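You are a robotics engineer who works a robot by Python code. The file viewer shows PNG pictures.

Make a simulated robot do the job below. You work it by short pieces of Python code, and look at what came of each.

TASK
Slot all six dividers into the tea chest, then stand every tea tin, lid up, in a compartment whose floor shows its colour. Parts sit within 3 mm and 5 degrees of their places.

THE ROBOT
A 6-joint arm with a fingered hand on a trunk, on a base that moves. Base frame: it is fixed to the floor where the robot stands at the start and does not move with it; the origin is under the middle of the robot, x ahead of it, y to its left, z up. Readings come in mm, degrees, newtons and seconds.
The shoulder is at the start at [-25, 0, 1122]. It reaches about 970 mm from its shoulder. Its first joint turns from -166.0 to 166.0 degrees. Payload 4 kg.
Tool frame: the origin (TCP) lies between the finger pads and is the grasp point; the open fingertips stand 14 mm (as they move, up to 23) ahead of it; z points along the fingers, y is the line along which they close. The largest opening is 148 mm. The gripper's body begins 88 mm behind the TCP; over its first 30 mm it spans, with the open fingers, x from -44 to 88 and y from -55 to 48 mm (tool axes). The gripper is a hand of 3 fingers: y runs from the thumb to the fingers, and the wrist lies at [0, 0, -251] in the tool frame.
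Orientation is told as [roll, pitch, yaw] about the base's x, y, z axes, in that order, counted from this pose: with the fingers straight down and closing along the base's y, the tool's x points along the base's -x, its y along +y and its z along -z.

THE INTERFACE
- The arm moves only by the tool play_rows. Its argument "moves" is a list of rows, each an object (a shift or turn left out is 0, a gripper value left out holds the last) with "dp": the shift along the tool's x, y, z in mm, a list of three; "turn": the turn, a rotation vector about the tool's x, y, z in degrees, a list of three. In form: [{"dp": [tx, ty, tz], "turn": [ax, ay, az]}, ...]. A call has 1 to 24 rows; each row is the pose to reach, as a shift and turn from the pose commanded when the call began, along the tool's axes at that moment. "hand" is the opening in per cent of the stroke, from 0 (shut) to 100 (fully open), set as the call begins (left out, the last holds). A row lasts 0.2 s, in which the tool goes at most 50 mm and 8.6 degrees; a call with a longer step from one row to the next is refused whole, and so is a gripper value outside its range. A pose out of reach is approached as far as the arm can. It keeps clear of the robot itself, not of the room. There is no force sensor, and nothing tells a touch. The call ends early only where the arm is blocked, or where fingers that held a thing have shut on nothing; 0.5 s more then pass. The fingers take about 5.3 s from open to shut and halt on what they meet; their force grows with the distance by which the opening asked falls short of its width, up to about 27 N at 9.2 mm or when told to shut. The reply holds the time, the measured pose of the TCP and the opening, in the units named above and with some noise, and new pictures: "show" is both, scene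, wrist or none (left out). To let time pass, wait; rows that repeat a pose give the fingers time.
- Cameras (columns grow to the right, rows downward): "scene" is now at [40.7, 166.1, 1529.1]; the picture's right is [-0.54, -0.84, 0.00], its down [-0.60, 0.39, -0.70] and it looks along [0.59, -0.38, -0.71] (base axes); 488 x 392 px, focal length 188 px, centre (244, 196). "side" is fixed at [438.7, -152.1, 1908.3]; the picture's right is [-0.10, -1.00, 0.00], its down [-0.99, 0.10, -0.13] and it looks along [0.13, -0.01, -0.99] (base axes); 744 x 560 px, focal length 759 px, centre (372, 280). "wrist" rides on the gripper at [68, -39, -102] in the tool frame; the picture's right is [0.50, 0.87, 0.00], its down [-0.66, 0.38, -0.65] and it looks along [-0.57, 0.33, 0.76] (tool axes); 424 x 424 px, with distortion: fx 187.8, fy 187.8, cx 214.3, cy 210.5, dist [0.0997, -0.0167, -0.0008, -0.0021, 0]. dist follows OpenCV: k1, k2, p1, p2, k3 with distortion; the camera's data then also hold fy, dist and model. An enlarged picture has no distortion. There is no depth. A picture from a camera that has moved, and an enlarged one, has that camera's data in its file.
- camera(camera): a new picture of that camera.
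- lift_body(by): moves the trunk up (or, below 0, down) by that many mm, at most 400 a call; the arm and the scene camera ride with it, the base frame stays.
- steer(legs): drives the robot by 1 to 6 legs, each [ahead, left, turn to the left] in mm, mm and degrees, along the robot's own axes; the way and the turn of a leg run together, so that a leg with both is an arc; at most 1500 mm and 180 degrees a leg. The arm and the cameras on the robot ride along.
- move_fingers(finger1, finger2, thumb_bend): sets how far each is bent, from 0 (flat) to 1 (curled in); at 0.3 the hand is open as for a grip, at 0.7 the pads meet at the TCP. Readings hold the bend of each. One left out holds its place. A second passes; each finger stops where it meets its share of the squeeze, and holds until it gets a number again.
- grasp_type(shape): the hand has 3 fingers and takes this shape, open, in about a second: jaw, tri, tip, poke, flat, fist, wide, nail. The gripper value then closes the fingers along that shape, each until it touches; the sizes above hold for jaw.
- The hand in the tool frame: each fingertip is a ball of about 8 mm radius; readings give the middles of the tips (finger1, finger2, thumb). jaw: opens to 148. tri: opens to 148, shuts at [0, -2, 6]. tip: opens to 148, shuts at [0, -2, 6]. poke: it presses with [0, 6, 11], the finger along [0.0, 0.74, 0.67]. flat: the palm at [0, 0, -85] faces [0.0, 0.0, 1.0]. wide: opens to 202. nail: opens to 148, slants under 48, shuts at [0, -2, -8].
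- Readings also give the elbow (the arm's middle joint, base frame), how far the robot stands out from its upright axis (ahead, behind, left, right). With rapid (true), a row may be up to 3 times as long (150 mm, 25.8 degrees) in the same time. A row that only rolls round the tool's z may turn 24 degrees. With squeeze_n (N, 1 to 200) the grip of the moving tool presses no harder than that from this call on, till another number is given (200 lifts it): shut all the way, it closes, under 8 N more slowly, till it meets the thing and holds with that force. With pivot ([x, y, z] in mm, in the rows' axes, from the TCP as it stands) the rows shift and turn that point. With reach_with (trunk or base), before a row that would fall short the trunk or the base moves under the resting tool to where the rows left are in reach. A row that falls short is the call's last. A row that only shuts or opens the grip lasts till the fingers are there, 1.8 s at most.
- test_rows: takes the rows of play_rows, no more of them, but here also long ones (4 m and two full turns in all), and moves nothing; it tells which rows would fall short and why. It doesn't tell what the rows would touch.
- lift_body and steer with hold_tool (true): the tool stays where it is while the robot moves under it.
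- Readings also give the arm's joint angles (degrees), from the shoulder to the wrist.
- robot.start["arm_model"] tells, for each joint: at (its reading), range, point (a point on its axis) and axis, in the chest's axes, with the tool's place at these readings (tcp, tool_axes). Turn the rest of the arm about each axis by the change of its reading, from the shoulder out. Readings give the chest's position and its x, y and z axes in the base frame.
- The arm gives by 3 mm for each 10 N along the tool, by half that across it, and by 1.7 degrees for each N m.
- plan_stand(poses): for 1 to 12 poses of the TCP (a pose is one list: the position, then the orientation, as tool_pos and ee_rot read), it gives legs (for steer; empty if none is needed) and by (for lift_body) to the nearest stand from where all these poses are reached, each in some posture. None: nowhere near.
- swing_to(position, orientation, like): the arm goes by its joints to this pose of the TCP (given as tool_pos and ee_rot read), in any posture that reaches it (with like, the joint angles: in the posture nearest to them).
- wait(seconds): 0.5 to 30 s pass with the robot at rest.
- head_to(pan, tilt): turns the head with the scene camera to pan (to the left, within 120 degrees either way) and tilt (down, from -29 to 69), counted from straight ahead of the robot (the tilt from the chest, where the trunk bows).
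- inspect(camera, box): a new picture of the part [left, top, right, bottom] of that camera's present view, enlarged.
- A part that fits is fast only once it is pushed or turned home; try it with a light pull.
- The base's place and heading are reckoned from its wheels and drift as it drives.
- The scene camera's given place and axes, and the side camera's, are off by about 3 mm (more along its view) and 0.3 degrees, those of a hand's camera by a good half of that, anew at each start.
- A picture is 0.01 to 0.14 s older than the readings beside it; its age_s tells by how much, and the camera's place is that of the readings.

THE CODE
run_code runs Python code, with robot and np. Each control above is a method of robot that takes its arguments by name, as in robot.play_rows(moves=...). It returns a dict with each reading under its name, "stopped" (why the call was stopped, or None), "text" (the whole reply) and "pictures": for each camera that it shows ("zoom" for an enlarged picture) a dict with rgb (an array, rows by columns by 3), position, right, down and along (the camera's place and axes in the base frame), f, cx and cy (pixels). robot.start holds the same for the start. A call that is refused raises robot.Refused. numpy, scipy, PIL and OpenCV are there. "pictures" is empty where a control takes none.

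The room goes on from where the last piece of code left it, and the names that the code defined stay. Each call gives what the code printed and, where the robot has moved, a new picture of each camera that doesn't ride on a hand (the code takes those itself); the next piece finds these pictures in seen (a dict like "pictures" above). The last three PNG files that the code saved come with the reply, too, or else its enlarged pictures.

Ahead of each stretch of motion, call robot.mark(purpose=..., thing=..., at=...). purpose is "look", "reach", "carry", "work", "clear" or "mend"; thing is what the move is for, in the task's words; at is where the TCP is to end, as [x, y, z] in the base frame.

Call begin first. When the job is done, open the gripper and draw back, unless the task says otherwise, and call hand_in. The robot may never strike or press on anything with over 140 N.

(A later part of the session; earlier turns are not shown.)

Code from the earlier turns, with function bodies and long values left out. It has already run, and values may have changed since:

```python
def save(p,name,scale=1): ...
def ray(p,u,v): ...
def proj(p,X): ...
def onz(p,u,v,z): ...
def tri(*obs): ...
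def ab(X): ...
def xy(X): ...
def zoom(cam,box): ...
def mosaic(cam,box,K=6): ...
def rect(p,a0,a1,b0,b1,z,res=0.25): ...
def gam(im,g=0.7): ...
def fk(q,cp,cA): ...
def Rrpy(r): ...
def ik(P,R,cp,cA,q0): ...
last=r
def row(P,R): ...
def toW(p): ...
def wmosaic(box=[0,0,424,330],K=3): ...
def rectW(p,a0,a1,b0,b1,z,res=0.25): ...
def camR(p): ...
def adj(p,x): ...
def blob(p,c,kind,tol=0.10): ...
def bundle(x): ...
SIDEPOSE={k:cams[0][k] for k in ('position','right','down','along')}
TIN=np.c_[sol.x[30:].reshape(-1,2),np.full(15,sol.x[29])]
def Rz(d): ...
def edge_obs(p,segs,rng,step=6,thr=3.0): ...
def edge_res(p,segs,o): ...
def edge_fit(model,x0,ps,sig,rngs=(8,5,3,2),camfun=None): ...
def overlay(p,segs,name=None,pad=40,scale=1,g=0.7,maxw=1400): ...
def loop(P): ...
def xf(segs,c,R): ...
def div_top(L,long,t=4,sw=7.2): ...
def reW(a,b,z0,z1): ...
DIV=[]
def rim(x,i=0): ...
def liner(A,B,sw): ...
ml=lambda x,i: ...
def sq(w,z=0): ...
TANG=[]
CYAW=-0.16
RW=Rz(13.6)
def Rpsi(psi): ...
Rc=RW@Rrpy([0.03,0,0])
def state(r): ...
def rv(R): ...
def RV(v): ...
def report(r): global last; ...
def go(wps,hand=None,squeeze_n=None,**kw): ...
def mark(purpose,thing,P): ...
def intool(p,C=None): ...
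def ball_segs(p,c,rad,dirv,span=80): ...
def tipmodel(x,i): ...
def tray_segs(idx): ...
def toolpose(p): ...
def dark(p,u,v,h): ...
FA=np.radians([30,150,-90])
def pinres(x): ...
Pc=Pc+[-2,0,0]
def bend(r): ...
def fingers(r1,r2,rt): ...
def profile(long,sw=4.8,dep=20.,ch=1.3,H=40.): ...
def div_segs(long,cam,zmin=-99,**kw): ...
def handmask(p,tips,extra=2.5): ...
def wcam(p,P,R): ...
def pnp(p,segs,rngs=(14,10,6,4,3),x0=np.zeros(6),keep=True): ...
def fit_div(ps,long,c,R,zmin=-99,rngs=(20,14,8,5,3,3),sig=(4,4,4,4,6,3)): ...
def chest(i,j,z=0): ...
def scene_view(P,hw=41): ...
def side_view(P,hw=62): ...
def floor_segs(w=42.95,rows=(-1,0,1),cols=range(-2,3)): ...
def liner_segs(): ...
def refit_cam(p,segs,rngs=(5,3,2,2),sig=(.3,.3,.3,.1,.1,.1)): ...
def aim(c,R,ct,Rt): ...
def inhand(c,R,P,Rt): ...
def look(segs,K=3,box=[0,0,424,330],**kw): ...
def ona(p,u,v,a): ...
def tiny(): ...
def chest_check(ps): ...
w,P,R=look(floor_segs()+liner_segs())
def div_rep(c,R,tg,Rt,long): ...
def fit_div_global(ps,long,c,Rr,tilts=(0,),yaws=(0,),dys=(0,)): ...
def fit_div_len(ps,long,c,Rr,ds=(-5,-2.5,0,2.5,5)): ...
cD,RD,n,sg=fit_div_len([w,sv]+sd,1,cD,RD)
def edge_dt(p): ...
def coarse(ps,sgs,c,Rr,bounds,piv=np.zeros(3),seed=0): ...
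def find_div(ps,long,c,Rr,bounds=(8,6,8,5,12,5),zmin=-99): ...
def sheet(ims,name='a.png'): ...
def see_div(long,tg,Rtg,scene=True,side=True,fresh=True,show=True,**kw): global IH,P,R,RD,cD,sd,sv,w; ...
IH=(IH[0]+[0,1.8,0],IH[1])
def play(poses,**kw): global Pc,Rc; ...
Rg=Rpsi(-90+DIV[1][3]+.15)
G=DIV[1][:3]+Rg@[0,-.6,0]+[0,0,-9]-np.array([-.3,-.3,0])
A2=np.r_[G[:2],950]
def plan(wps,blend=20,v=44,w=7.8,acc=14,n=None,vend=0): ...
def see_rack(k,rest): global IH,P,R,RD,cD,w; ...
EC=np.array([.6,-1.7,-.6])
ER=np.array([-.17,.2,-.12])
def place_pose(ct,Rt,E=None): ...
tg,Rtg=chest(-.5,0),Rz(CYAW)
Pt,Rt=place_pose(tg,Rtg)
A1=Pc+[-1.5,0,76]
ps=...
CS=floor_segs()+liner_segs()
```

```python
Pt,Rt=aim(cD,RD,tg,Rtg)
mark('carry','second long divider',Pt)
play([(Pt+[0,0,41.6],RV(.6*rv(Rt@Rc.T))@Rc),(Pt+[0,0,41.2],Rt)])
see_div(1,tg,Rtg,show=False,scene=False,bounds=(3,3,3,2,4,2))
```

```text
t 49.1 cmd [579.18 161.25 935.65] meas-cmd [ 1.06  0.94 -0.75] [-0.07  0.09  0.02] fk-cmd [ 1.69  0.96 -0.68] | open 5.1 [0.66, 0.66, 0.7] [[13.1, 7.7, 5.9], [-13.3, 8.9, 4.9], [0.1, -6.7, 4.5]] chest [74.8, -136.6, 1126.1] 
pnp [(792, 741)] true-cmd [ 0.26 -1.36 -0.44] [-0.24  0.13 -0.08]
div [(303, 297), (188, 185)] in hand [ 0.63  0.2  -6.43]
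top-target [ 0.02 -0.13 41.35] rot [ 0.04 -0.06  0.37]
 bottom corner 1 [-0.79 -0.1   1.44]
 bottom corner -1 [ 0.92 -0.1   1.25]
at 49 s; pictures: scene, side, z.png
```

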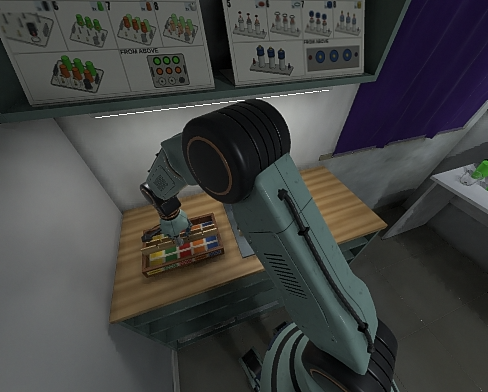

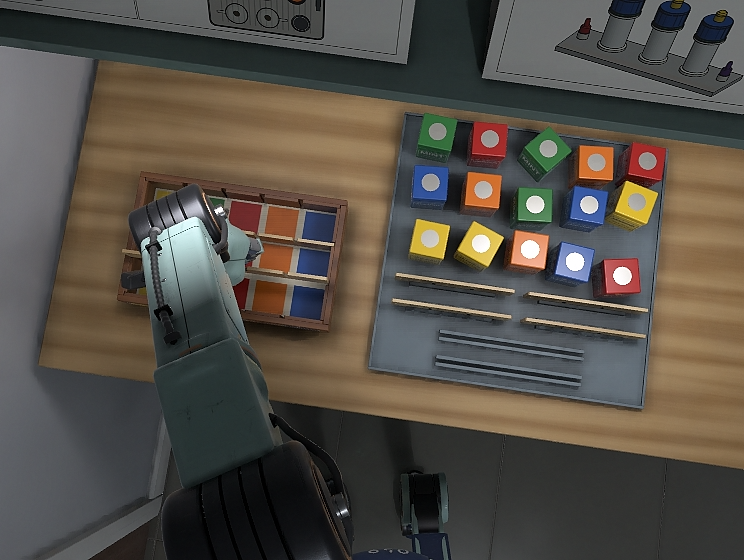

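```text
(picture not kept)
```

```python
def corners(long): return [Rtg.T@(cD+RD@[0,e*(133.75 if long else 80.8),-40]-tg)-[0,e*(133.75 if long else 80.8),0] for e in (1,-1)]
def enter(long,name):
    Pt,Rt=aim(cD,RD,tg,Rtg);h0=(cD-tg)[2]
    mark('work',name,Pt)
    play([(Pt+[0,0,h_],Rt) for h_ in (min(h0-.4,41),39.3,37.5,35.5,33.5)])
    see_div(long,tg,Rtg,show=False,scene=False,side=bool(long),bounds=(3,3,4,4,4,2))
    c=corners(long);return max(c[0][2],c[1][2])<-4
def seat(long,name,hend=-1):
    e=cD-tg;eb=Rtg@np.mean(corners(long),0);Pt=Pc-np.r_[.25*(e+eb)[:2],e[2]];Rt=Rc.copy()
    mark('work',name,Pt+[0,0,hend])
    go([(Pt+[0,0,hend],Rt)],v=5.5,acc=4)
    see_div(long,tg,Rtg,side=bool(long),bounds=(3,3,6,4,4,2))
if enter(1,'second long divider'): seat(1,'second long divider')
```

```text
t 50.4 cmd [579.16 161.37 927.81] meas-cmd [ 2.24  0.27 -0.91] [-0.13  0.03 -0.11] fk-cmd [ 2.23  0.63 -0.57] | open 5.1 [0.66, 0.66, 0.7] [[13.1, 7.7, 5.9], [-13.3, 8.9, 4.9], [0.1, -6.7, 4.5]] chest [74.7, -136.6, 1126.1] 
pnp [(794, 746)] true-cmd [ 0.37 -1.42 -0.84] [-0.17  0.29 -0.21]
div [(306, 299), (186, 182)] in hand [ 0.62  0.18 -6.45]
top-target [ 0.12 -0.07 33.12] rot [ 0.08  0.11 -0.13]
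 bottom corner 1 [ 0.34 -0.01 -6.69]
 bottom corner -1 [-0.26 -0.01 -7.07]
t 52.4 cmd [579.12 161.39 893.69] meas-cmd [ 1.33  0.33 -0.39] [-0.13  0.03 -0.11] fk-cmd [ 1.99  1.09 -0.39] | open 5.2 [0.66, 0.66, 0.7] [[13.1, 7.7, 5.9], [-13.3, 8.9, 4.9], [0.1, -6.7, 4.5]] chest [74.8, -136.6, 1126.1] 
pnp [(704, 636)] true-cmd [ 0.56 -0.88  0.09] [-0.16  0.29 -0.2 ]
cam [-1.44 -0.38 -0.46  0.04 -0.08 -0.04] [(663, 469)]
div [(292, 284), (181, 179), (224, 179)] in hand [ 0.64  0.08 -6.65]
top-target [0.17 0.51 0.13] rot [ 0.01 -0.14 -0.05]
 bottom corner 1 [  0.37   0.52 -39.84]
 bottom corner -1 [  0.15   0.52 -39.9 ]
at 52 s; pictures: scene, side, z.png, a.png
```

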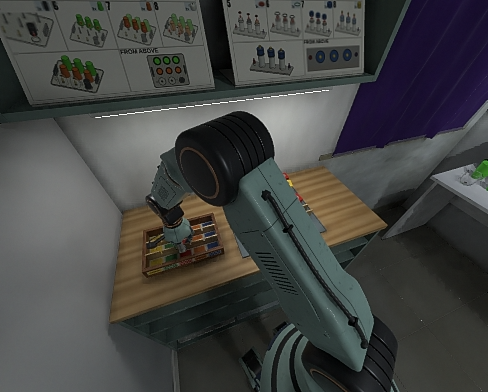

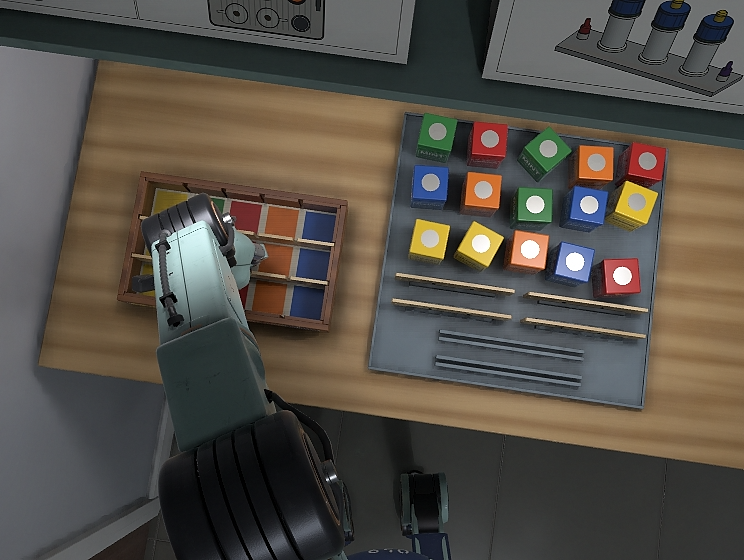

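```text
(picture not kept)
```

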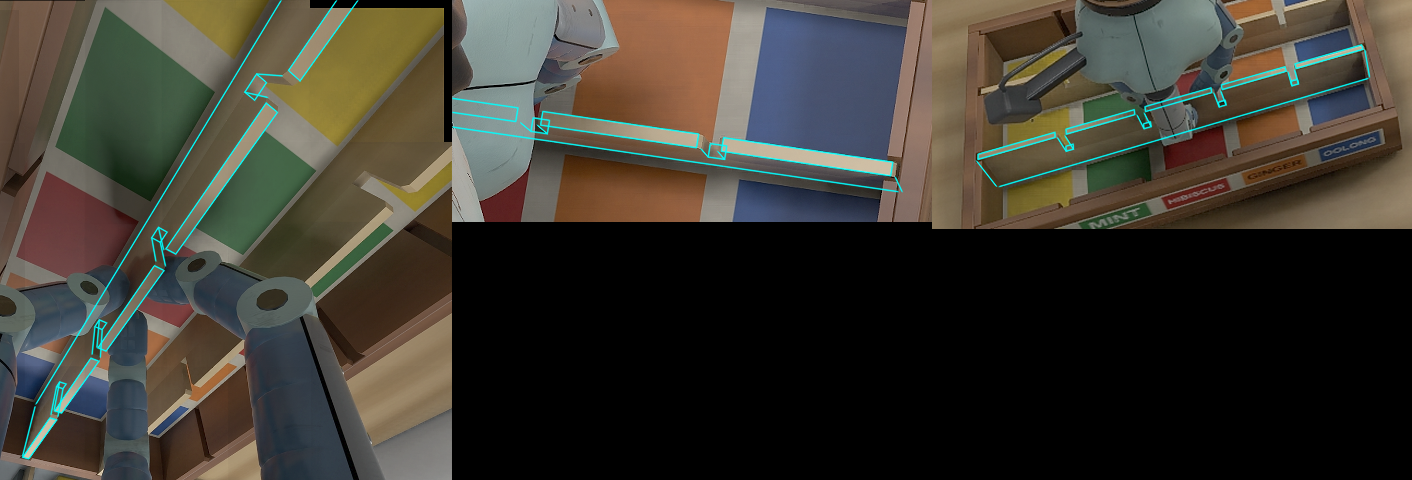

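```python
mark('work','second long divider',Pc+[0,-.8,0])
play([(Pc+[0,-.8,.5],Rc)])
mark('clear','second long divider',Pc+[0,0,50])
fingers(23,23,13)
ET=np.array([.9,-.8,.2])
def to_rack(k,psi=-90,db=0,tilt=0,depth=10,yc=.6,zup=950):
    Rg=Rz(DIV[k][3])@RV([0,-tilt,0])@Rpsi(psi)
    G=DIV[k][:3]+[0,db,-depth]-Rg@[0,yc,6]-ET;Rg=RV(-ER)@Rg
    mark('reach','short divider',G)
    ps=plan([(np.r_[Pc[:2],zup],Rc),(np.r_[G[:2],zup],Rg),(G+[0,0,22],Rg),(G,Rg)],blend=[(24,60),(60,16),2],v=[30,46,20,10]);print(len(ps))
    play(ps)
to_rack(2)
fingers(16,16,6)
def tin_segs(idx): return [s for i in idx for s in disc_segs(TIN[i])]
def disc_segs(c,R_=np.eye(3)): return xf(loop([(12.06*np.cos(t),12.06*np.sin(t),0) for t in np.arange(16)*np.pi/8]),c,R_)
see_rack(2,tray_segs(range(3,6))+tin_segs(range(15)))
```

```text
t 52.6 cmd [579.12 160.59 894.19] meas-cmd [ 1.23  1.11 -0.79] [-0.13  0.03 -0.11] fk-cmd [2.27 2.04 0.08] | open 5.2 [0.66, 0.66, 0.7] [[13.1, 7.7, 5.9], [-13.3, 8.9, 4.9], [0.1, -6.7, 4.5]] chest [74.7, -136.6, 1126.1] 
t 53.7 cmd [579.12 160.59 894.19] meas-cmd [ 1.23  1.11 -0.79] [-0.03  0.12 -0.21] fk-cmd [2.63 2.28 0.09] | open 19.1 [0.61, 0.61, 0.66] [[22.0, 12.2, 5.7], [-21.5, 12.5, 5.9], [0.4, -13.3, 6.0]] chest [74.7, -136.6, 1126.1] 
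16
t 57.4 cmd [ 567.68 -139.98  894.11] meas-cmd [2.11 0.45 0.49] [-0.07 -0.3   0.04] fk-cmd [1.53 0.6  0.75] | open 18.8 [0.61, 0.61, 0.66] [[22.0, 12.2, 5.7], [-21.4, 11.4, 6.6], [0.4, -13.3, 6.0]] chest [74.7, -136.6, 1126.1] 
t 58.6 cmd [ 567.68 -139.98  894.11] meas-cmd [2.16 0.67 0.59] [-0.07 -0.3   0.04] fk-cmd [1.65 0.84 0.7 ] | open 6.1 [0.65, 0.66, 0.7] [[14.1, 8.9, 6.5], [-12.7, 8.7, 5.5], [-0.2, -6.7, 4.8]] chest [74.8, -136.6, 1126.1] 
pnp [(185, 181)] true-cmd [ 0.09 -0.93  0.38] [-0.17 -0.06 -0.19]
[(130, 130)] shift [-1.28 -0.1   0.15] [-0.25 -1.72 -0.03] in hand [ 0.02  0.15 -3.97]
at 59 s; pictures: scene, side, a.png
```

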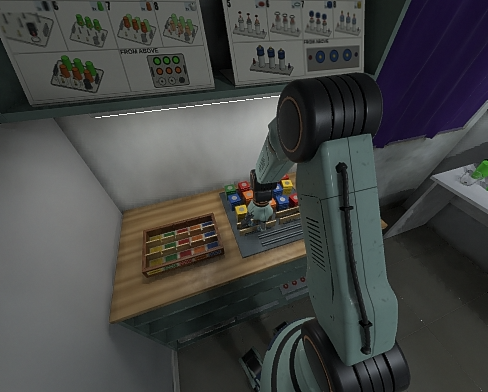

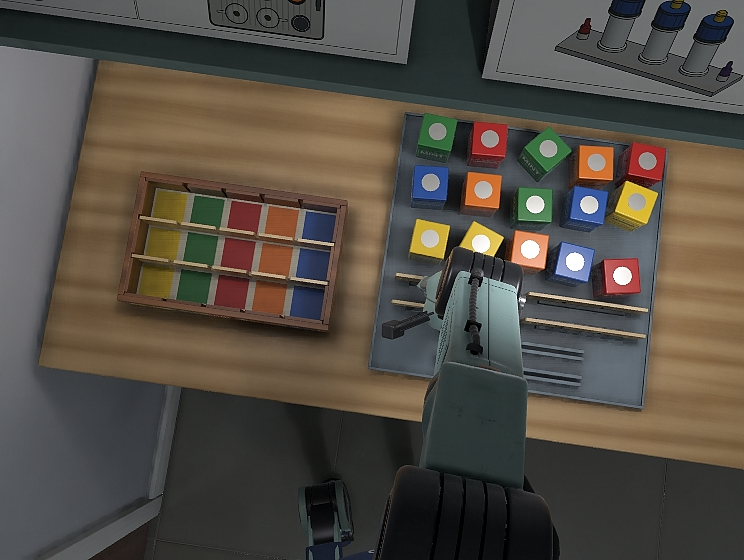

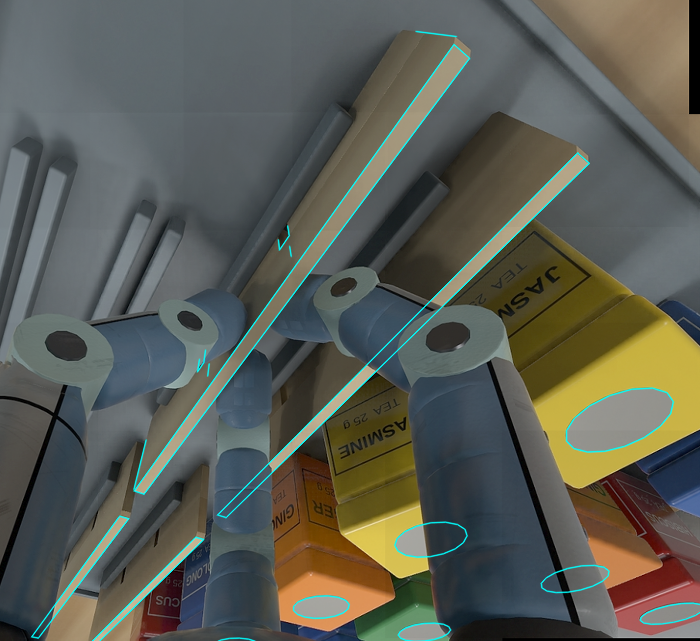

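```python
def side_chest():
    p=toW(mosaic('side',[112,165,352,340],K=3));p.update(SIDEPOSE);return p
sc_=side_chest();chest_check([sc_])
LONG=[]
for i_ in (.5,-.5):
    x,n=edge_fit(lambda x,i:xf(div_top(265,1,4.05,7.25),chest(i_,0)+[x[0],x[1],.1],Rz(CYAW+x[2])),[0,0,0],[sc_],[1,1,1],rngs=(3,2,2));print(x,n)
    LONG+=xf(div_top(265,1,4.05,7.25),chest(i_,0)+[x[0],x[1],.1],Rz(CYAW+x[2]))
def carry_short(j,psi=90,da=0):
    global tg,Rtg
    tg,Rtg=chest(0,j),Rz(CYAW+psi)
    Pt,Rt=place_pose(tg,Rtg)
    mark('carry','short divider',Pt)
    A1=np.r_[Pc[0]+da,Pc[1],972]
    ps=plan([(Pc+[da,0,14],Rc),(A1,Rc),(np.r_[Pt[:2],A1[2]],Rt),(Pt+[0,0,44],Rt)],blend=[2,(20,50),(50,18)],v=[12,30,46,14]);print(len(ps))
    play(ps)
    see_div(0,tg,Rtg,side=False,bounds=(4,3,4,3,6,3))
carry_short(1.5,da=.8)
```

```text
chest moved [0.07 0.11 0.01] [(1411, 1226)]
[-0.41 -0.5   0.02] [(188, 188)]
[-0.36  0.54  0.01] [(192, 192)]
20
t 62.8 cmd [605.63 241.31 940.94] meas-cmd [ 2.91  0.36 -1.04] [ 0.18 -0.14  0.08] fk-cmd [ 3.2  0.6 -0.9] | open 6.1 [0.66, 0.66, 0.69] [[13.9, 8.4, 6.2], [-12.2, 7.5, 4.7], [-0.2, -6.7, 4.8]] chest [74.8, -136.6, 1126.1] 
pnp [(776, 737)] true-cmd [ 1.22 -1.34 -0.91] [ 0.04 -0.18 -0.17]
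cam [-1.77  0.24 -0.79 -0.   -0.13 -0.05] [(570, 422)]
div [(177, 176), (84, 68)] in hand [ 0.23 -0.33 -3.98]
top-target [ 0.38 -0.14 43.71] rot [-0.05 -2.07 -0.43]
 bottom corner 1 [ 0.43 -1.89  0.81]
 bottom corner -1 [-0.77 -1.78  6.66]
at 63 s; pictures: scene, side, a.png
```

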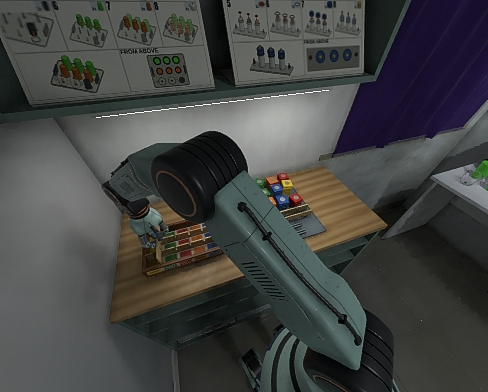

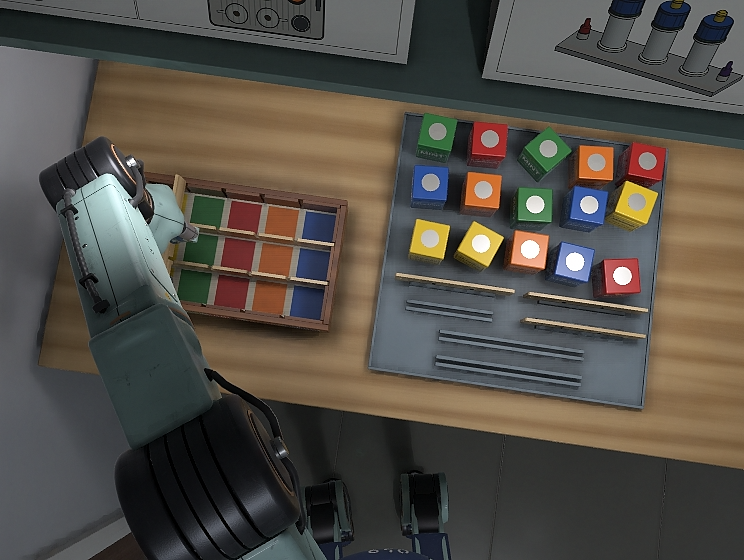

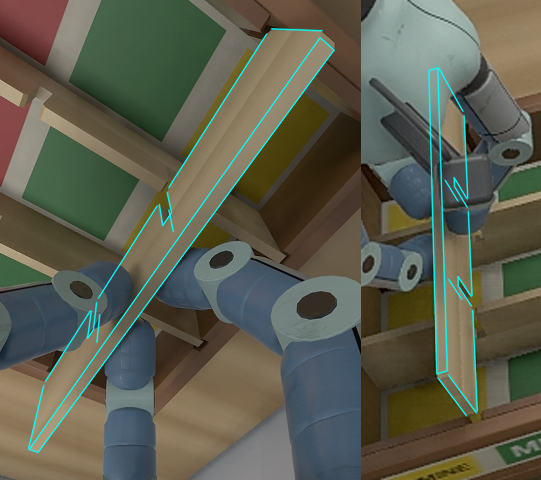

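```python
tg=tg+[-.15,.05,0]
def square_up(long,name,h=41.2):
    Pt,Rt=aim(cD,RD,tg,Rtg);h0=(cD-tg)[2]
    mark('carry',name,Pt)
    play([(Pt+[0,0,h+.45*max(h0-h,1)],RV(.7*rv(Rt@Rc.T))@Rc),(Pt+[0,0,h],Rt)])
    see_div(long,tg,Rtg,show=False,scene=False,side=False,bounds=(3,3,3,2,4,2))
    c=np.array(corners(long));return abs(c[:,0]).max()<1.2 and abs(c[:,1]).max()<.9 and abs(c[0,2]-c[1,2])<2
ok=square_up(0,'short divider')
if ok: print(enter(0,'short divider'))
```

```text
t 63.7 cmd [604.97 241.49 938.47] meas-cmd [ 2.55  0.55 -1.77] [-0.07 -0.32 -0.04] fk-cmd [ 2.65  0.31 -0.37] | open 6.1 [0.66, 0.66, 0.69] [[13.9, 8.4, 6.2], [-12.2, 7.5, 4.7], [-0.2, -6.7, 4.8]] chest [74.7, -136.6, 1126.1] 
pnp [(791, 755)] true-cmd [ 0.64 -1.46 -0.82] [-0.12 -0.34 -0.12]
div [(176, 175)] in hand [ 0.19 -0.36 -4.06]
top-target [-0.52 -0.14 41.42] rot [-0.13 -0.08  0.07]
 bottom corner 1 [-0.33  0.46  1.3 ]
 bottom corner -1 [-0.13  0.46  1.53]
t 64.9 cmd [605.49 241.64 930.55] meas-cmd [3.   0.22 0.05] [0.   0.1  0.02] fk-cmd [3.15 0.85 0.63] | open 5.6 [0.66, 0.66, 0.69] [[13.9, 8.4, 6.2], [-13.9, 8.2, 4.9], [-0.6, -8.2, 4.7]] chest [75.0, -136.6, 1126.1] 
pnp [(773, 737)] true-cmd [ 0.96 -0.82  0.06] [-0.1   0.1  -0.06]
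div [(170, 164)] in hand [-0.52 -0.42 -4.11]
top-target [ 1.06  0.58 34.41] rot [-0.12  2.72 -0.05]
 bottom corner 1 [ 0.57  0.75 -1.71]
 bottom corner -1 [ 0.42  0.93 -9.38]
False
at 65 s; pictures: scene, side, z.png
```

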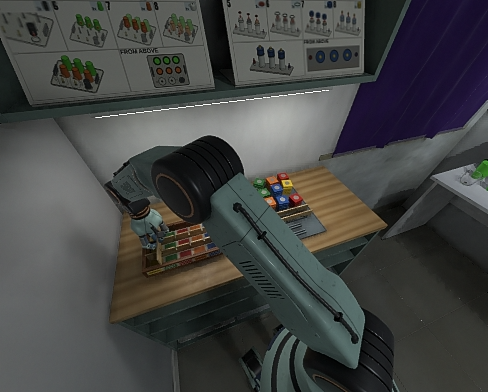

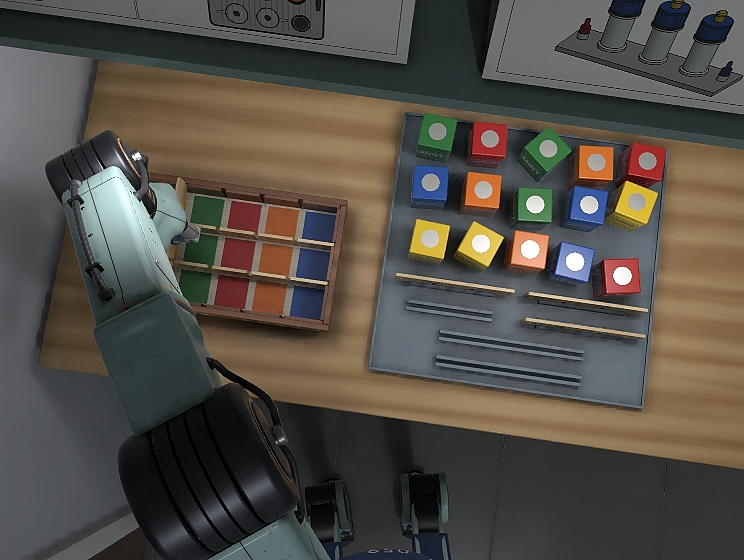

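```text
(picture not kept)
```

```python
mark('work','short divider',Pc+[.7,-.6,0])
play([(Pc+[.7,-.6,.3],Rc),(Pc+[.7,-.6,0],Rc)])
see_div(0,tg,Rtg,show=False,scene=False,side=False,bounds=(3,3,3,4,4,2))
```

```text
t 65.4 cmd [606.19 241.04 930.55] meas-cmd [2.3  0.82 0.15] [ 0.    0.2  -0.08] fk-cmd [ 1.76  1.61 -0.34] | open 5.6 [0.66, 0.66, 0.69] [[13.9, 8.4, 6.2], [-13.9, 8.2, 4.9], [-0.6, -8.2, 4.7]] chest [74.8, -136.6, 1126.1] 
pnp [(772, 733)] true-cmd [ 0.3  -0.27  0.16] [-0.1   0.12 -0.05]
div [(169, 164)] in hand [-0.46 -0.44 -4.08]
top-target [ 1.04  0.51 34.48] rot [-0.03  2.67 -0.05]
 bottom corner 1 [ 0.57  0.74 -1.71]
 bottom corner -1 [ 0.41  0.91 -9.24]
at 65 s; pictures: scene, side, z.png
```

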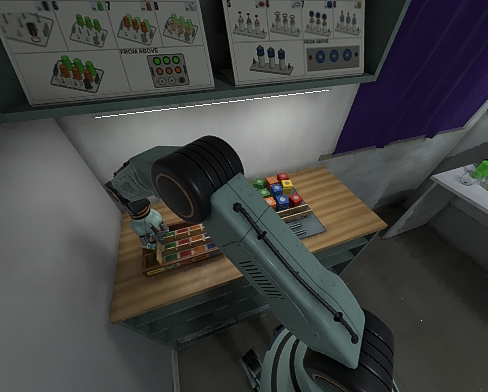

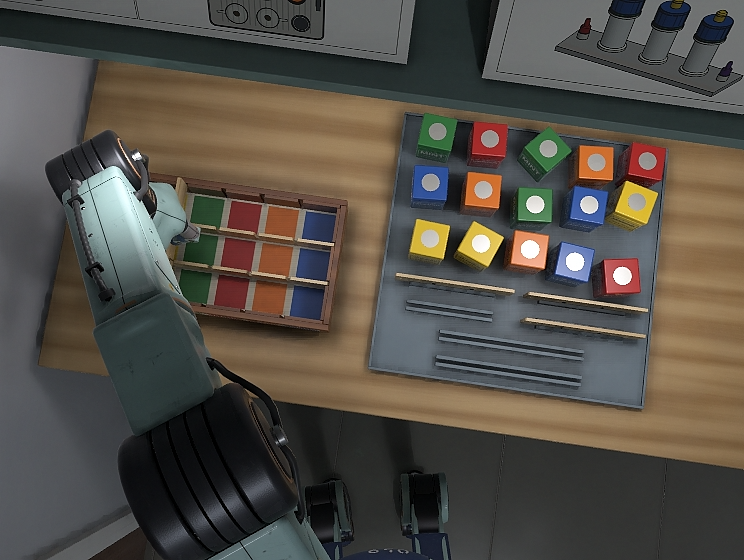

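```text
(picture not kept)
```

```python
play([(Pc+[.7,-1.0,0],Rc),(Pc+[.8,-1.1,0],Rc)])
see_div(0,tg,Rtg,show=False,scene=False,side=False,bounds=(3,3,3,4,4,2))
```

```text
t 65.9 cmd [606.99 239.94 930.55] meas-cmd [2.54 1.45 0.75] [0.   0.   0.02] fk-cmd [1.52 1.83 0.1 ] | open 5.6 [0.66, 0.66, 0.69] [[13.9, 8.4, 6.2], [-13.9, 8.2, 4.9], [-0.6, -8.2, 4.7]] chest [74.7, -136.6, 1126.1] 
pnp [(786, 753)] true-cmd [ 0.   -0.49  0.02] [-0.09  0.1  -0.04]
div [(182, 181)] in hand [ 0.01 -0.58 -4.02]
top-target [ 1.07 -0.96 34.29] rot [ 0.7   0.96 -0.  ]
 bottom corner 1 [-0.48 -0.42 -4.34]
 bottom corner -1 [-0.47 -0.39 -7.05]
at 66 s; pictures: scene, side, z.png
```

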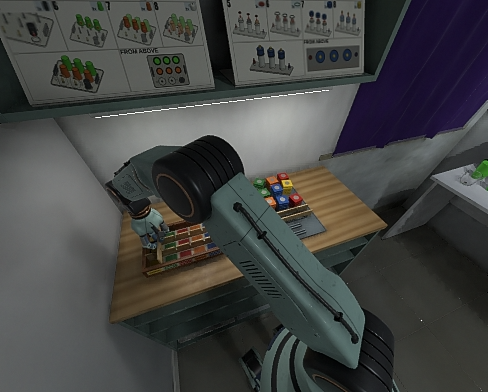

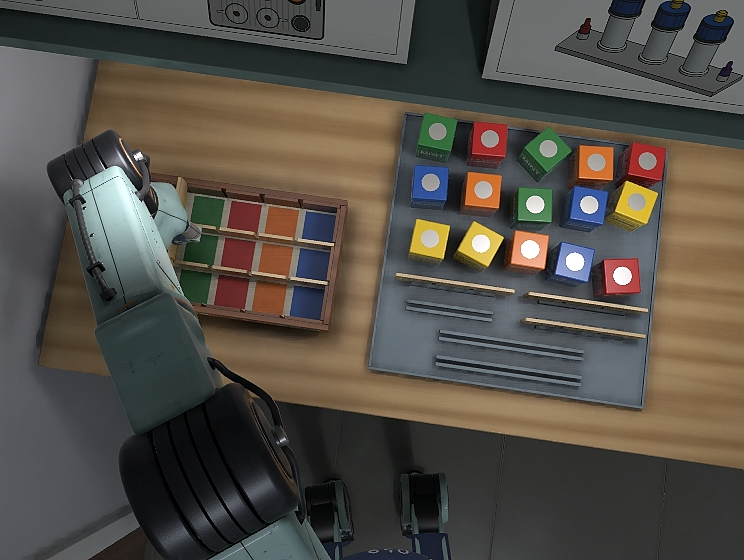

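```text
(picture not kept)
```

```python
seat(0,'short divider',17)
```

```text
t 67.2 cmd [606.62 240.3  913.26] meas-cmd [2.54 0.49 0.24] [0.   0.   0.02] fk-cmd [2.42 1.44 0.11] | open 5.6 [0.66, 0.66, 0.69] [[13.9, 8.4, 6.2], [-13.0, 8.1, 5.3], [-0.6, -8.2, 4.7]] chest [74.7, -136.6, 1126.1] 
pnp [(706, 660)] true-cmd [ 0.56 -0.63  0.1 ] [-0.1   0.05 -0.04]
cam [-1.74 -0.38 -0.55  0.05 -0.11 -0.05] [(532, 372)]
div [(174, 162), (73, 56)] in hand [ 0.24 -0.59 -4.04]
top-target [ 1.03 -0.75 17.12] rot [ 0.82  0.38 -0.02]
 bottom corner 1 [ -0.16  -0.76 -22.33]
 bottom corner -1 [ -0.19  -0.76 -23.42]
at 67 s; pictures: scene, side, a.png
```

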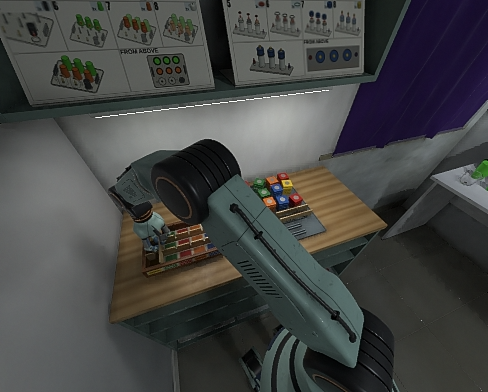

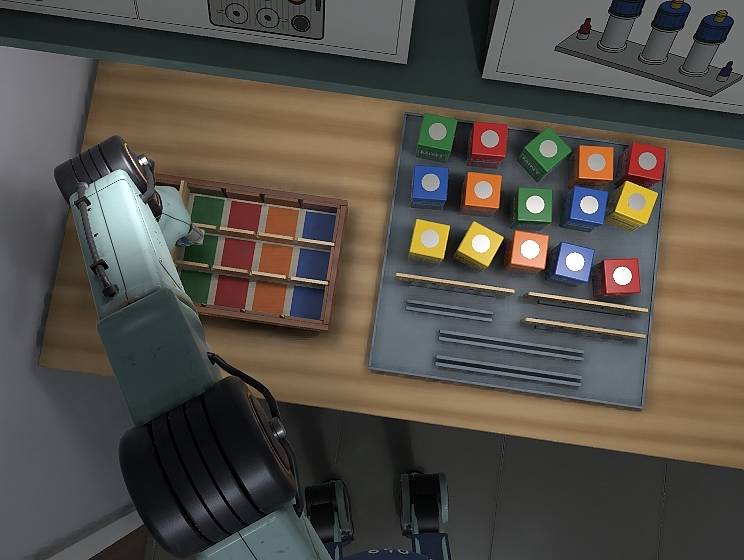

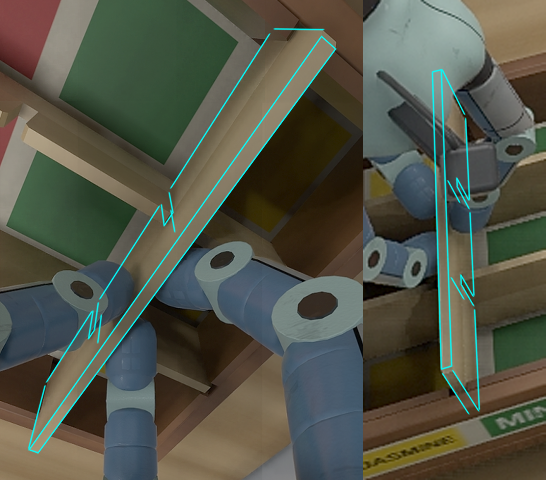

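```python
def release_short():
    global w,P,R
    mark('clear','short divider',Pc)
    fingers(23,23,13)
    return check_short()
def check_short():
    global w,P,R
    w,P,R=look(CS+LONG)
    sv=refit_cam(scene_view(chest(0,0),50),CS+LONG,sig=(1,1,1,.1,.1,.1));best=None
    for h_ in (0,3,6,9,12,15,18):
        m=lambda x,i:xf(div_top(159.1,0),tg+x[:3],RV(x[3:])@Rtg)
        x,n=edge_fit(m,[0,0,h_,0,0,0],[w,sv],[.5,.5,4,.3,3,.3],rngs=(8,5,3,2));sc=n[0][1]+n[1][1]
        if best is None or sc>best[0]: best=(sc,x,n)
    print('short top',best[1:]);sheet([overlay(p,m(best[1],0),maxw=480,scale=2,pad=60) for p in (w,sv)]);return best[1]
release_short()
```

```text
t 68.5 cmd [606.62 240.3  913.26] meas-cmd [ 1.68  1.93 -0.46] [0.   0.1  0.12] fk-cmd [1.29 1.65 0.8 ] | open 18.4 [0.61, 0.62, 0.67] [[20.9, 11.9, 6.7], [-18.8, 11.2, 6.3], [0.0, -13.8, 6.0]] chest [74.5, -136.6, 1126.1] 
pnp [(939, 681)] true-cmd [-0.43 -0.35  0.56] [-0.04 -0.16 -0.04]
cam [-1.84  0.26 -1.73  0.   -0.15 -0.05] [(711, 511)]
short top (array([-0.22, -0.96,  3.66,  0.06, -2.84, -0.83]), [(50, 50), (47, 39)])
at 68 s; pictures: scene, side, a.png
```

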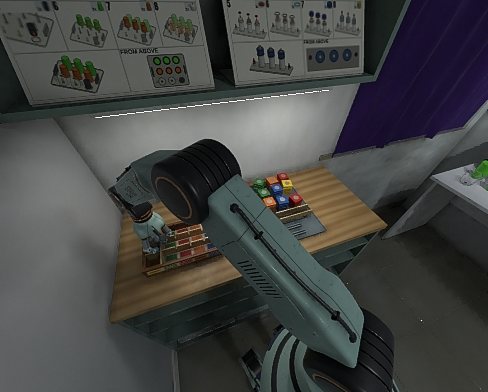

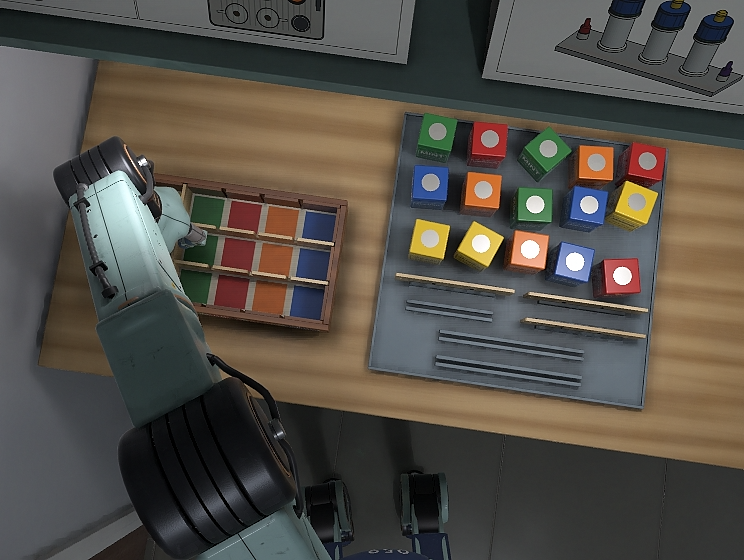

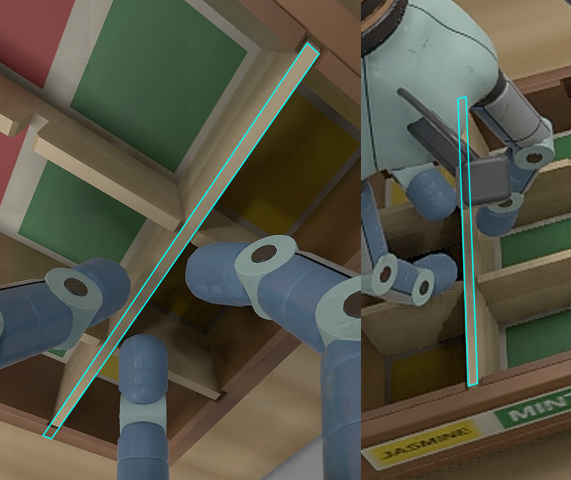

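```python
def check_short(fresh=True):
    global w,P,R
    if fresh: w,P,R=look(CS+LONG)
    sv=refit_cam(scene_view(chest(0,0),50),CS+LONG,sig=(1,1,1,.1,.1,.1));best=None
    sd=side_view(tg,93)
    for h_ in (0,3,6,9,12,15,18):
        m=lambda x,i:xf(div_top(159.1,0),tg+x[:3],RV(x[3:])@Rtg)
        x,n=edge_fit(m,[0,0,h_,0,0,0],[w,sv,sd],[.3,.3,4,.1,2,.1],rngs=(5,3,2));sc=sum(k[1] for k in n)
        if best is None or sc>best[0]: best=(sc,x,n)
    print('short top',best[1:]);sheet([overlay(p,m(best[1],0),maxw=480,scale=2,pad=60) for p in (w,sv,sd)]);chest_check([side_view(chest(0,-1),93)]);return best[1]
check_short(False)
```

```text
cam [-1.63  0.31 -1.42 -0.   -0.13 -0.05] [(705, 514)]
short top (array([-0.07,  0.18, -0.  ,  0.01, -0.03,  0.04]), [(50, 50), (47, 40), (15, 11)])
chest moved [0.08 0.1  0.  ] [(1298, 1253)]
at 68 s; pictures: a.png
```

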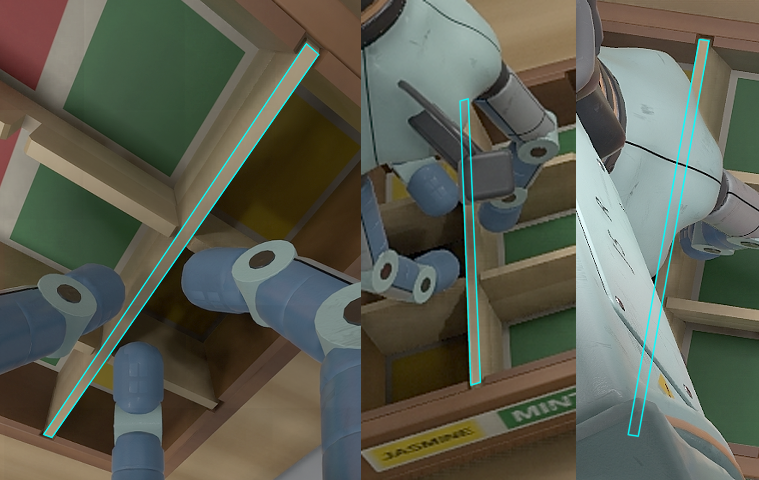

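```python
ET=np.array([.4,-.8,.3]);EC=np.array([.8,-1.3,-.7])
to_rack(3,yc=.3)
fingers(16,16,6)
see_rack(3,tray_segs(range(4,6))+tin_segs(range(15)))
assert abs(IH[0][1])<3 and last['opening']>3
carry_short(.5,da=-.6*(cD-DIV[3][:3])[0])
```

```text
21
t 73.1 cmd [ 568.01 -319.77  894.03] meas-cmd [ 0.32  0.86 -0.63] [-0.17 -0.1   0.33] fk-cmd [1.5  0.99 0.33] | open 18.3 [0.61, 0.61, 0.67] [[20.9, 11.9, 6.7], [-22.3, 12.8, 5.5], [0.0, -13.8, 6.0]] chest [74.8, -136.6, 1126.1] 
t 74.4 cmd [ 568.01 -319.77  894.03] meas-cmd [ 0.32  0.86 -0.53] [-0.17 -0.1   0.33] fk-cmd [1.5  0.99 0.33] | open 5.5 [0.66, 0.66, 0.71] [[14.1, 9.1, 5.6], [-13.5, 9.0, 5.6], [-0.2, -7.7, 5.0]] chest [74.8, -136.6, 1126.1] 
pnp [(83, 80)] true-cmd [-0.38 -0.36 -0.42] [-0.07 -0.09  0.16]
[(130, 130)] shift [-0.83 -0.28  0.08] [ 0.42 -1.3   0.03] in hand [-0.71  0.27 -4.8 ]
20
t 78.8 cmd [604.59 187.88 940.2 ] meas-cmd [ 1.86 -0.53 -0.4 ] [ 0.04 -0.18 -0.1 ] fk-cmd [ 1.79 -0.04 -1.03] | open 5.4 [0.66, 0.66, 0.71] [[13.1, 9.5, 6.0], [-13.5, 9.0, 5.6], [-0.2, -7.7, 5.0]] chest [74.7, -136.6, 1126.1] 
pnp [(889, 810)] true-cmd [ 0.42 -1.67 -0.53] [ 0.01 -0.09 -0.14]
cam [-1.4  -0.33 -0.36  0.03 -0.08 -0.04] [(649, 479)]
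div [(186, 186), (93, 83)] in hand [-0.96  0.24 -4.78]
top-target [-0.16 -0.42 44.16] rot [0.15 1.49 0.35]
 bottom corner 1 [-0.81  1.18  6.28]
 bottom corner -1 [0.17 1.23 2.07]
at 79 s; pictures: scene, side, a.png
```

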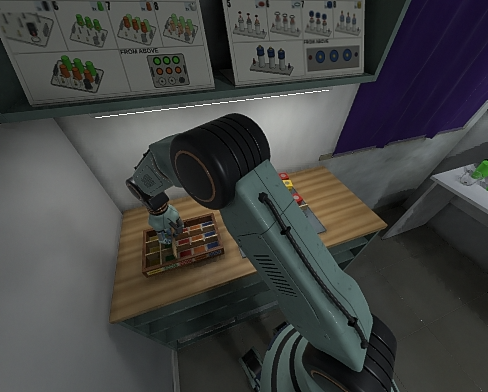

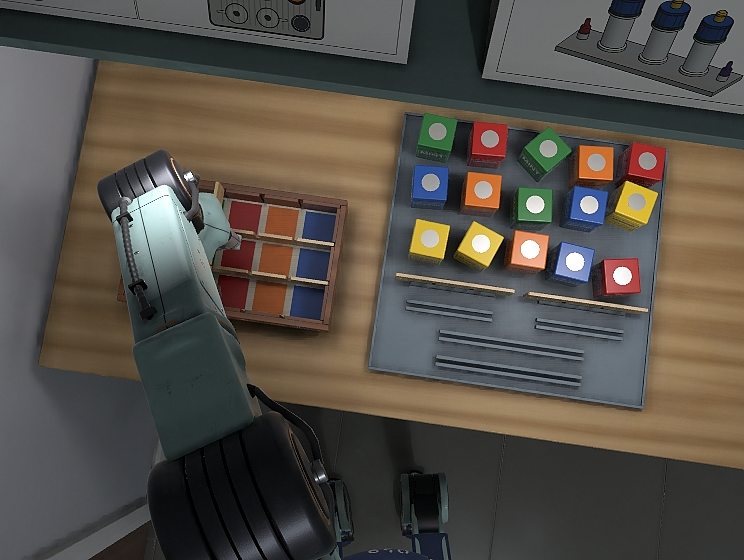

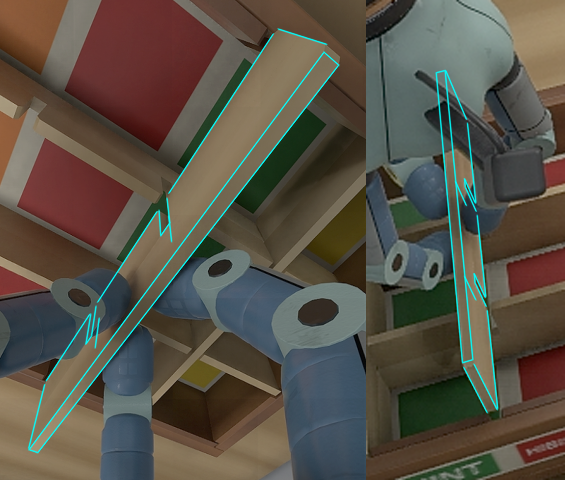

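```python
def enter(long,name,gain=.7):
    Pt,Rt=aim(cD,RD,tg,Rtg);h0=(cD-tg)[2]
    Pt[:2]=Pc[:2]+gain*(Pt[:2]-Pc[:2])
    mark('work',name,Pt)
    play([(Pt+[0,0,h_],Rt) for h_ in (min(h0-.4,41),39.3,37.5,35.5,33.5)])
    see_div(long,tg,Rtg,show=False,scene=False,side=bool(long),bounds=(3,3,4,4,4,2))
    c=corners(long);return max(c[0][2],c[1][2])<-3.5
def finish_short():
    seat(0,'short divider',14-IH[0][2])
    c=corners(0)
    if abs(c[0][2]-c[1][2])<6: release_short()
ok=square_up(0,'short divider')
if ok and enter(0,'short divider'): finish_short()
```

```text
t 79.5 cmd [604.87 188.3  937.2 ] meas-cmd [ 1.45  0.87 -0.  ] [ 0.29  0.21 -0.15] fk-cmd [2.54 0.68 0.58] | open 5.4 [0.66, 0.66, 0.71] [[13.1, 9.5, 6.0], [-13.5, 9.0, 5.6], [-0.2, -7.7, 5.0]] chest [74.8, -136.5, 1126.1] 
pnp [(875, 799)] true-cmd [-0.21 -0.79 -0.07] [ 0.07  0.11 -0.15]
div [(179, 178)] in hand [-0.96  0.24 -4.79]
top-target [-0.61  0.88 41.65] rot [ 0.06  0.21 -0.01]
 bottom corner 1 [0.94 0.76 1.94]
 bottom corner -1 [0.91 0.76 1.35]
t 80.7 cmd [605.31 187.68 929.05] meas-cmd [ 1.94 -0.23 -0.85] [ 0.06 -0.38 -0.17] fk-cmd [2.24 0.06 0.08] | open 5.4 [0.66, 0.66, 0.71] [[13.1, 9.5, 6.0], [-13.5, 9.0, 5.6], [-0.2, -7.7, 5.0]] chest [74.7, -136.6, 1126.1] 
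pnp [(869, 793)] true-cmd [ 0.28 -1.45  0.29] [ 0.08 -0.29 -0.32]
div [(185, 185)] in hand [-0.96  0.23 -4.79]
top-target [ 0.27 -0.4  33.87] rot [ 0.06 -0.39 -0.07]
 bottom corner 1 [-0.26 -0.54 -6.68]
 bottom corner -1 [-0.46 -0.54 -5.58]
t 82.2 cmd [605.11 187.87 913.98] meas-cmd [ 2.97 -0.02 -0.28] [ 0.16 -0.08 -0.17] fk-cmd [ 3.05  1.07 -0.74] | open 5.4 [0.66, 0.66, 0.71] [[13.1, 9.5, 6.0], [-13.5, 9.0, 5.6], [-0.2, -7.7, 5.0]] chest [74.8, -136.6, 1126.1] 
pnp [(799, 720)] true-cmd [ 0.91 -0.89 -0.69] [ 0.07 -0.29 -0.31]
cam [-1.42 -0.21 -0.28  0.02 -0.08 -0.04] [(638, 461)]
div [(159, 148), (81, 62)] in hand [-0.92  0.16 -4.9 ]
top-target [ 0.65  0.28 17.92] rot [ 0.08 -0.14 -0.1 ]
 bottom corner 1 [  0.48  -0.75 -22.28]
 bottom corner -1 [  0.2   -0.75 -21.88]
t 83.5 cmd [605.11 187.87 913.98] meas-cmd [2.66 1.24 0.62] [ 0.26 -0.08 -0.16] fk-cmd [2.41 0.92 0.26] | open 16.9 [0.62, 0.61, 0.67] [[20.3, 11.1, 7.2], [-21.7, 11.7, 6.1], [0.2, -13.5, 5.7]] chest [74.7, -136.6, 1126.1] 
pnp [(1039, 854)] true-cmd [ 0.96 -0.6   0.43] [ 0.11 -0.2  -0.31]
cam [-0.67 -0.1  -0.04  0.01 -0.02 -0.04] [(870, 656)]
short top (array([ 0.17, -0.04, -0.08,  0.01,  0.01,  0.08]), [(50, 50), (48, 45), (6, 5)])
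chest moved [0.08 0.11 0.  ] [(1131, 989)]
at 83 s; pictures: scene, side, z.png, a.png
```

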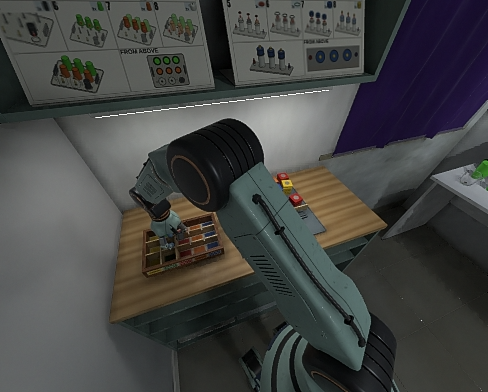

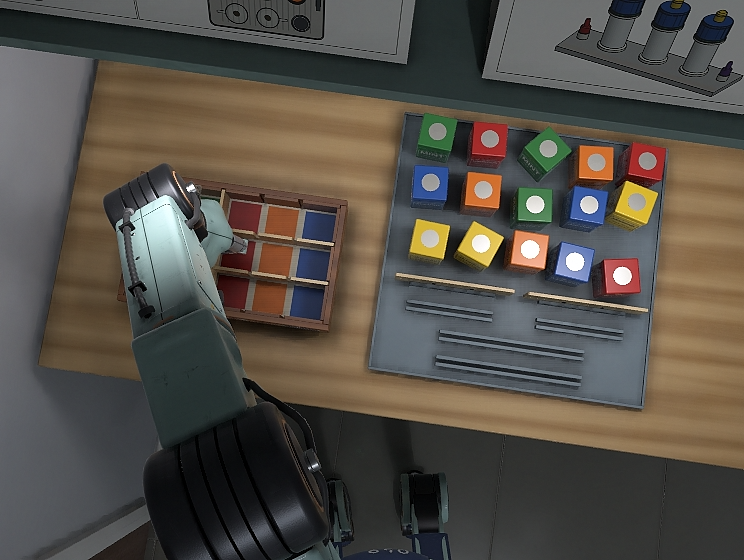

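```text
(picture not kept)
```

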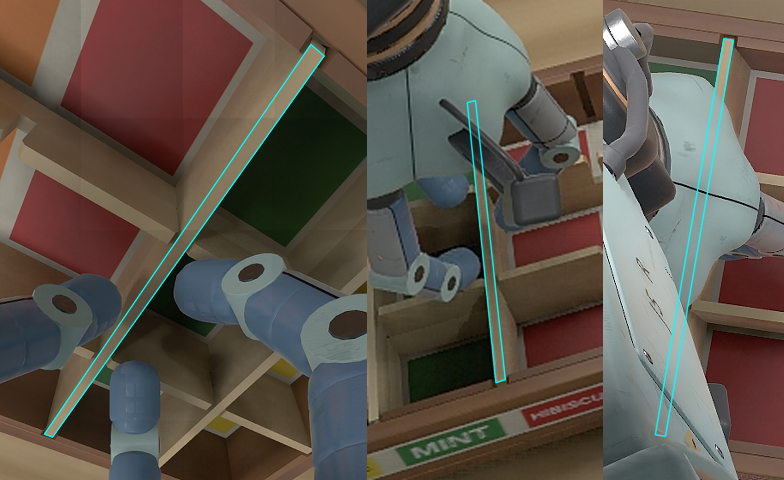

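```python
def finger_joints(f,r_):
    u=np.array([np.cos(FA[f]),np.sin(FA[f]),0]);t=u*r_+[0,0,6];k=(82-r_)/62
    a0,a1=np.radians([-9+k*(40 if f==2 else 56),-20.5+k*(56.5 if f==2 else 42.5)])
    J1=t+22*(u*np.sin(a0)-[0,0,np.cos(a0)]);J2=J1+34.3*(u*np.sin(a1)-[0,0,np.cos(a1)])
    return u,t,J1,J2
def hand_pts(rs,knuck=True):
    pts=[]
    for f,r_ in enumerate(rs):
        u,t,J1,J2=finger_joints(f,r_);nn=np.cross([0,0,1],u)
        pts+=[np.r_[t+(J1-t)*s_,8.2+.4*s_] for s_ in np.linspace(0,1,8)]+[np.r_[J1+(J2-J1)*s_,9] for s_ in np.linspace(0,1,10)]
        if knuck:
            for J,rad,hw in ((J1,9.8,8.4),(J2,11,9.4)):
                pts+=[np.r_[J+sg*hw*nn+rad*(np.cos(a_)*u+[0,0,np.sin(a_)]),0] for sg in (-1,0,1) for a_ in np.arange(12)*np.pi/6]
    return np.array(pts)
def box_d(X,c,ang,half):
    q=abs((X-c)@Rz(ang))-half;return np.linalg.norm(np.maximum(q,0),axis=1)+np.minimum(q.max(1),0)
def clear_tins(hp,P_,R_,tins):
    X=hp[:,:3]@R_.T+P_
    return min([(box_d(X,c-[0,0,31],an,np.array([23,23,31]))-hp[:,3]).min() for c,an in tins]+[99])
alltins=list(zip(TIN,TANG))
for k in (4,5):
  for psi,rs in ((-90,(23,23,13)),(-270,(23,23,12))):
    for tilt in (0,6,10,14,18):
        out=[]
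        for db in (-12,-6,-2,0,6,12):
            Rg=Rz(DIV[k][3])@RV([0,-tilt,0])@Rpsi(psi);G=DIV[k][:3]+[0,db,-9]-Rg@[0,.3,6]
            out.append((round(clear_tins(hand_pts(rs),G,Rg,alltins),1),round(clear_tins(hand_pts(rs,False),G,Rg,alltins),1)))
        q,e=ik(xy(G),RW.T@Rg,np.array(last['chest position']),last['chest axes'],[20,30,0,90,0,50,-20 if psi==-90 else 160])
        print(k,psi,tilt,' '.join('%5.1f/%4.1f'%o for o in out),q.round(0)[[4,5,6]])
```

```text
4 -90 0  -4.7/-4.3  -4.5/-4.4  -6.3/-6.3  -6.8/-6.8  -4.7/-4.7  -3.3/-2.9 [ 4. 35. -6.]
4 -90 6  -3.1/-1.0  -2.7/-2.4  -3.3/-3.3  -3.6/-3.4  -2.8/-1.5  -1.5/ 0.6 [ 6. 26. -7.]
4 -90 10  -2.0/ 1.0  -1.6/-1.1  -2.0/-1.2  -3.3/-1.1  -1.5/ 0.8  -0.4/ 2.6 [  8.  20. -10.]
4 -90 14  -0.8/ 2.2  -0.4/ 0.2  -1.1/ 0.6  -2.4/ 1.0  -0.2/ 2.9   0.8/ 3.9 [ 12.  13. -14.]
4 -90 18   0.5/ 3.2   0.5/ 1.6  -0.5/ 2.0  -1.1/ 2.6   1.0/ 4.8   2.1/ 5.3 [ 25.   7. -27.]
4 -270 0 -11.0/-11.0  -8.8/-8.8  -8.4/-8.4  -8.4/-8.4  -6.8/-6.8  -1.6/-1.6 [  4.  35. 174.]
4 -270 6  -7.3/-7.3  -5.5/-5.5  -4.2/-4.2  -3.5/-3.5  -2.1/-2.1  -0.2/-0.2 [  6.  26. 173.]
4 -270 10  -4.2/-4.2  -2.5/-2.5  -1.3/-1.3  -0.7/-0.7   1.3/ 1.3  -0.0/-0.0 [  8.  20. 170.]
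4 -270 14  -1.4/-1.4   0.5/ 0.5   1.7/ 1.7   2.3/ 2.3   4.2/ 4.2   0.3/ 0.3 [ 12.  13. 166.]
4 -270 18   1.3/ 1.3   3.3/ 3.3   4.7/ 4.7   5.4/ 5.4   6.6/ 6.7   0.6/ 1.0 [ 25.   7. 153.]
5 -90 0 -13.2/-13.2 -15.0/-13.8 -15.4/-14.5 -15.7/-14.8 -16.8/-15.9 -17.0/-17.0 [  7.  39. -29.]
5 -90 6 -11.5/-10.3 -13.4/-11.4 -14.1/-12.0 -14.4/-12.4 -15.5/-13.4 -14.5/-14.5 [ 14.  31. -36.]
5 -90 10 -10.8/-8.9 -12.4/-9.9 -13.1/-10.6 -13.4/-11.0 -14.5/-12.0 -13.1/-13.1 [ 21.  26. -43.]
5 -90 14 -10.1/-7.5 -11.2/-8.6 -11.9/-9.3 -12.3/-9.7 -13.1/-10.7 -11.8/-11.8 [ 31.  22. -53.]
5 -90 18  -8.8/-6.1  -9.9/-7.2 -10.6/-7.9 -11.0/-8.3 -12.0/-9.3 -11.2/-10.4 [ 46.  18. -69.]
5 -270 0  -9.8/-9.8  -4.3/-4.3  -0.4/-0.4  -1.8/-1.8  -7.6/-7.6 -13.2/-13.2 [  7.  39. 151.]
5 -270 6  -8.8/-8.8  -3.2/-3.2   0.7/ 0.7  -1.1/-1.1  -7.0/-7.0 -12.7/-12.7 [ 14.  31. 144.]
5 -270 10  -8.3/-8.3  -2.5/-2.5   1.2/ 1.2  -0.8/-0.8  -6.7/-6.7 -11.7/-11.7 [ 21.  26. 137.]
5 -270 14  -8.0/-7.7  -2.1/-1.8   1.6/ 1.6  -0.4/-0.4  -6.4/-6.4 -10.0/-10.0 [ 31.  22. 127.]
5 -270 18  -7.7/-7.2  -1.8/-1.4   1.8/ 1.8  -0.2/-0.2  -6.1/-6.1  -8.2/-8.2 [ 45.  18. 112.]
at 83 s; pictures: none, as the robot has not moved
```

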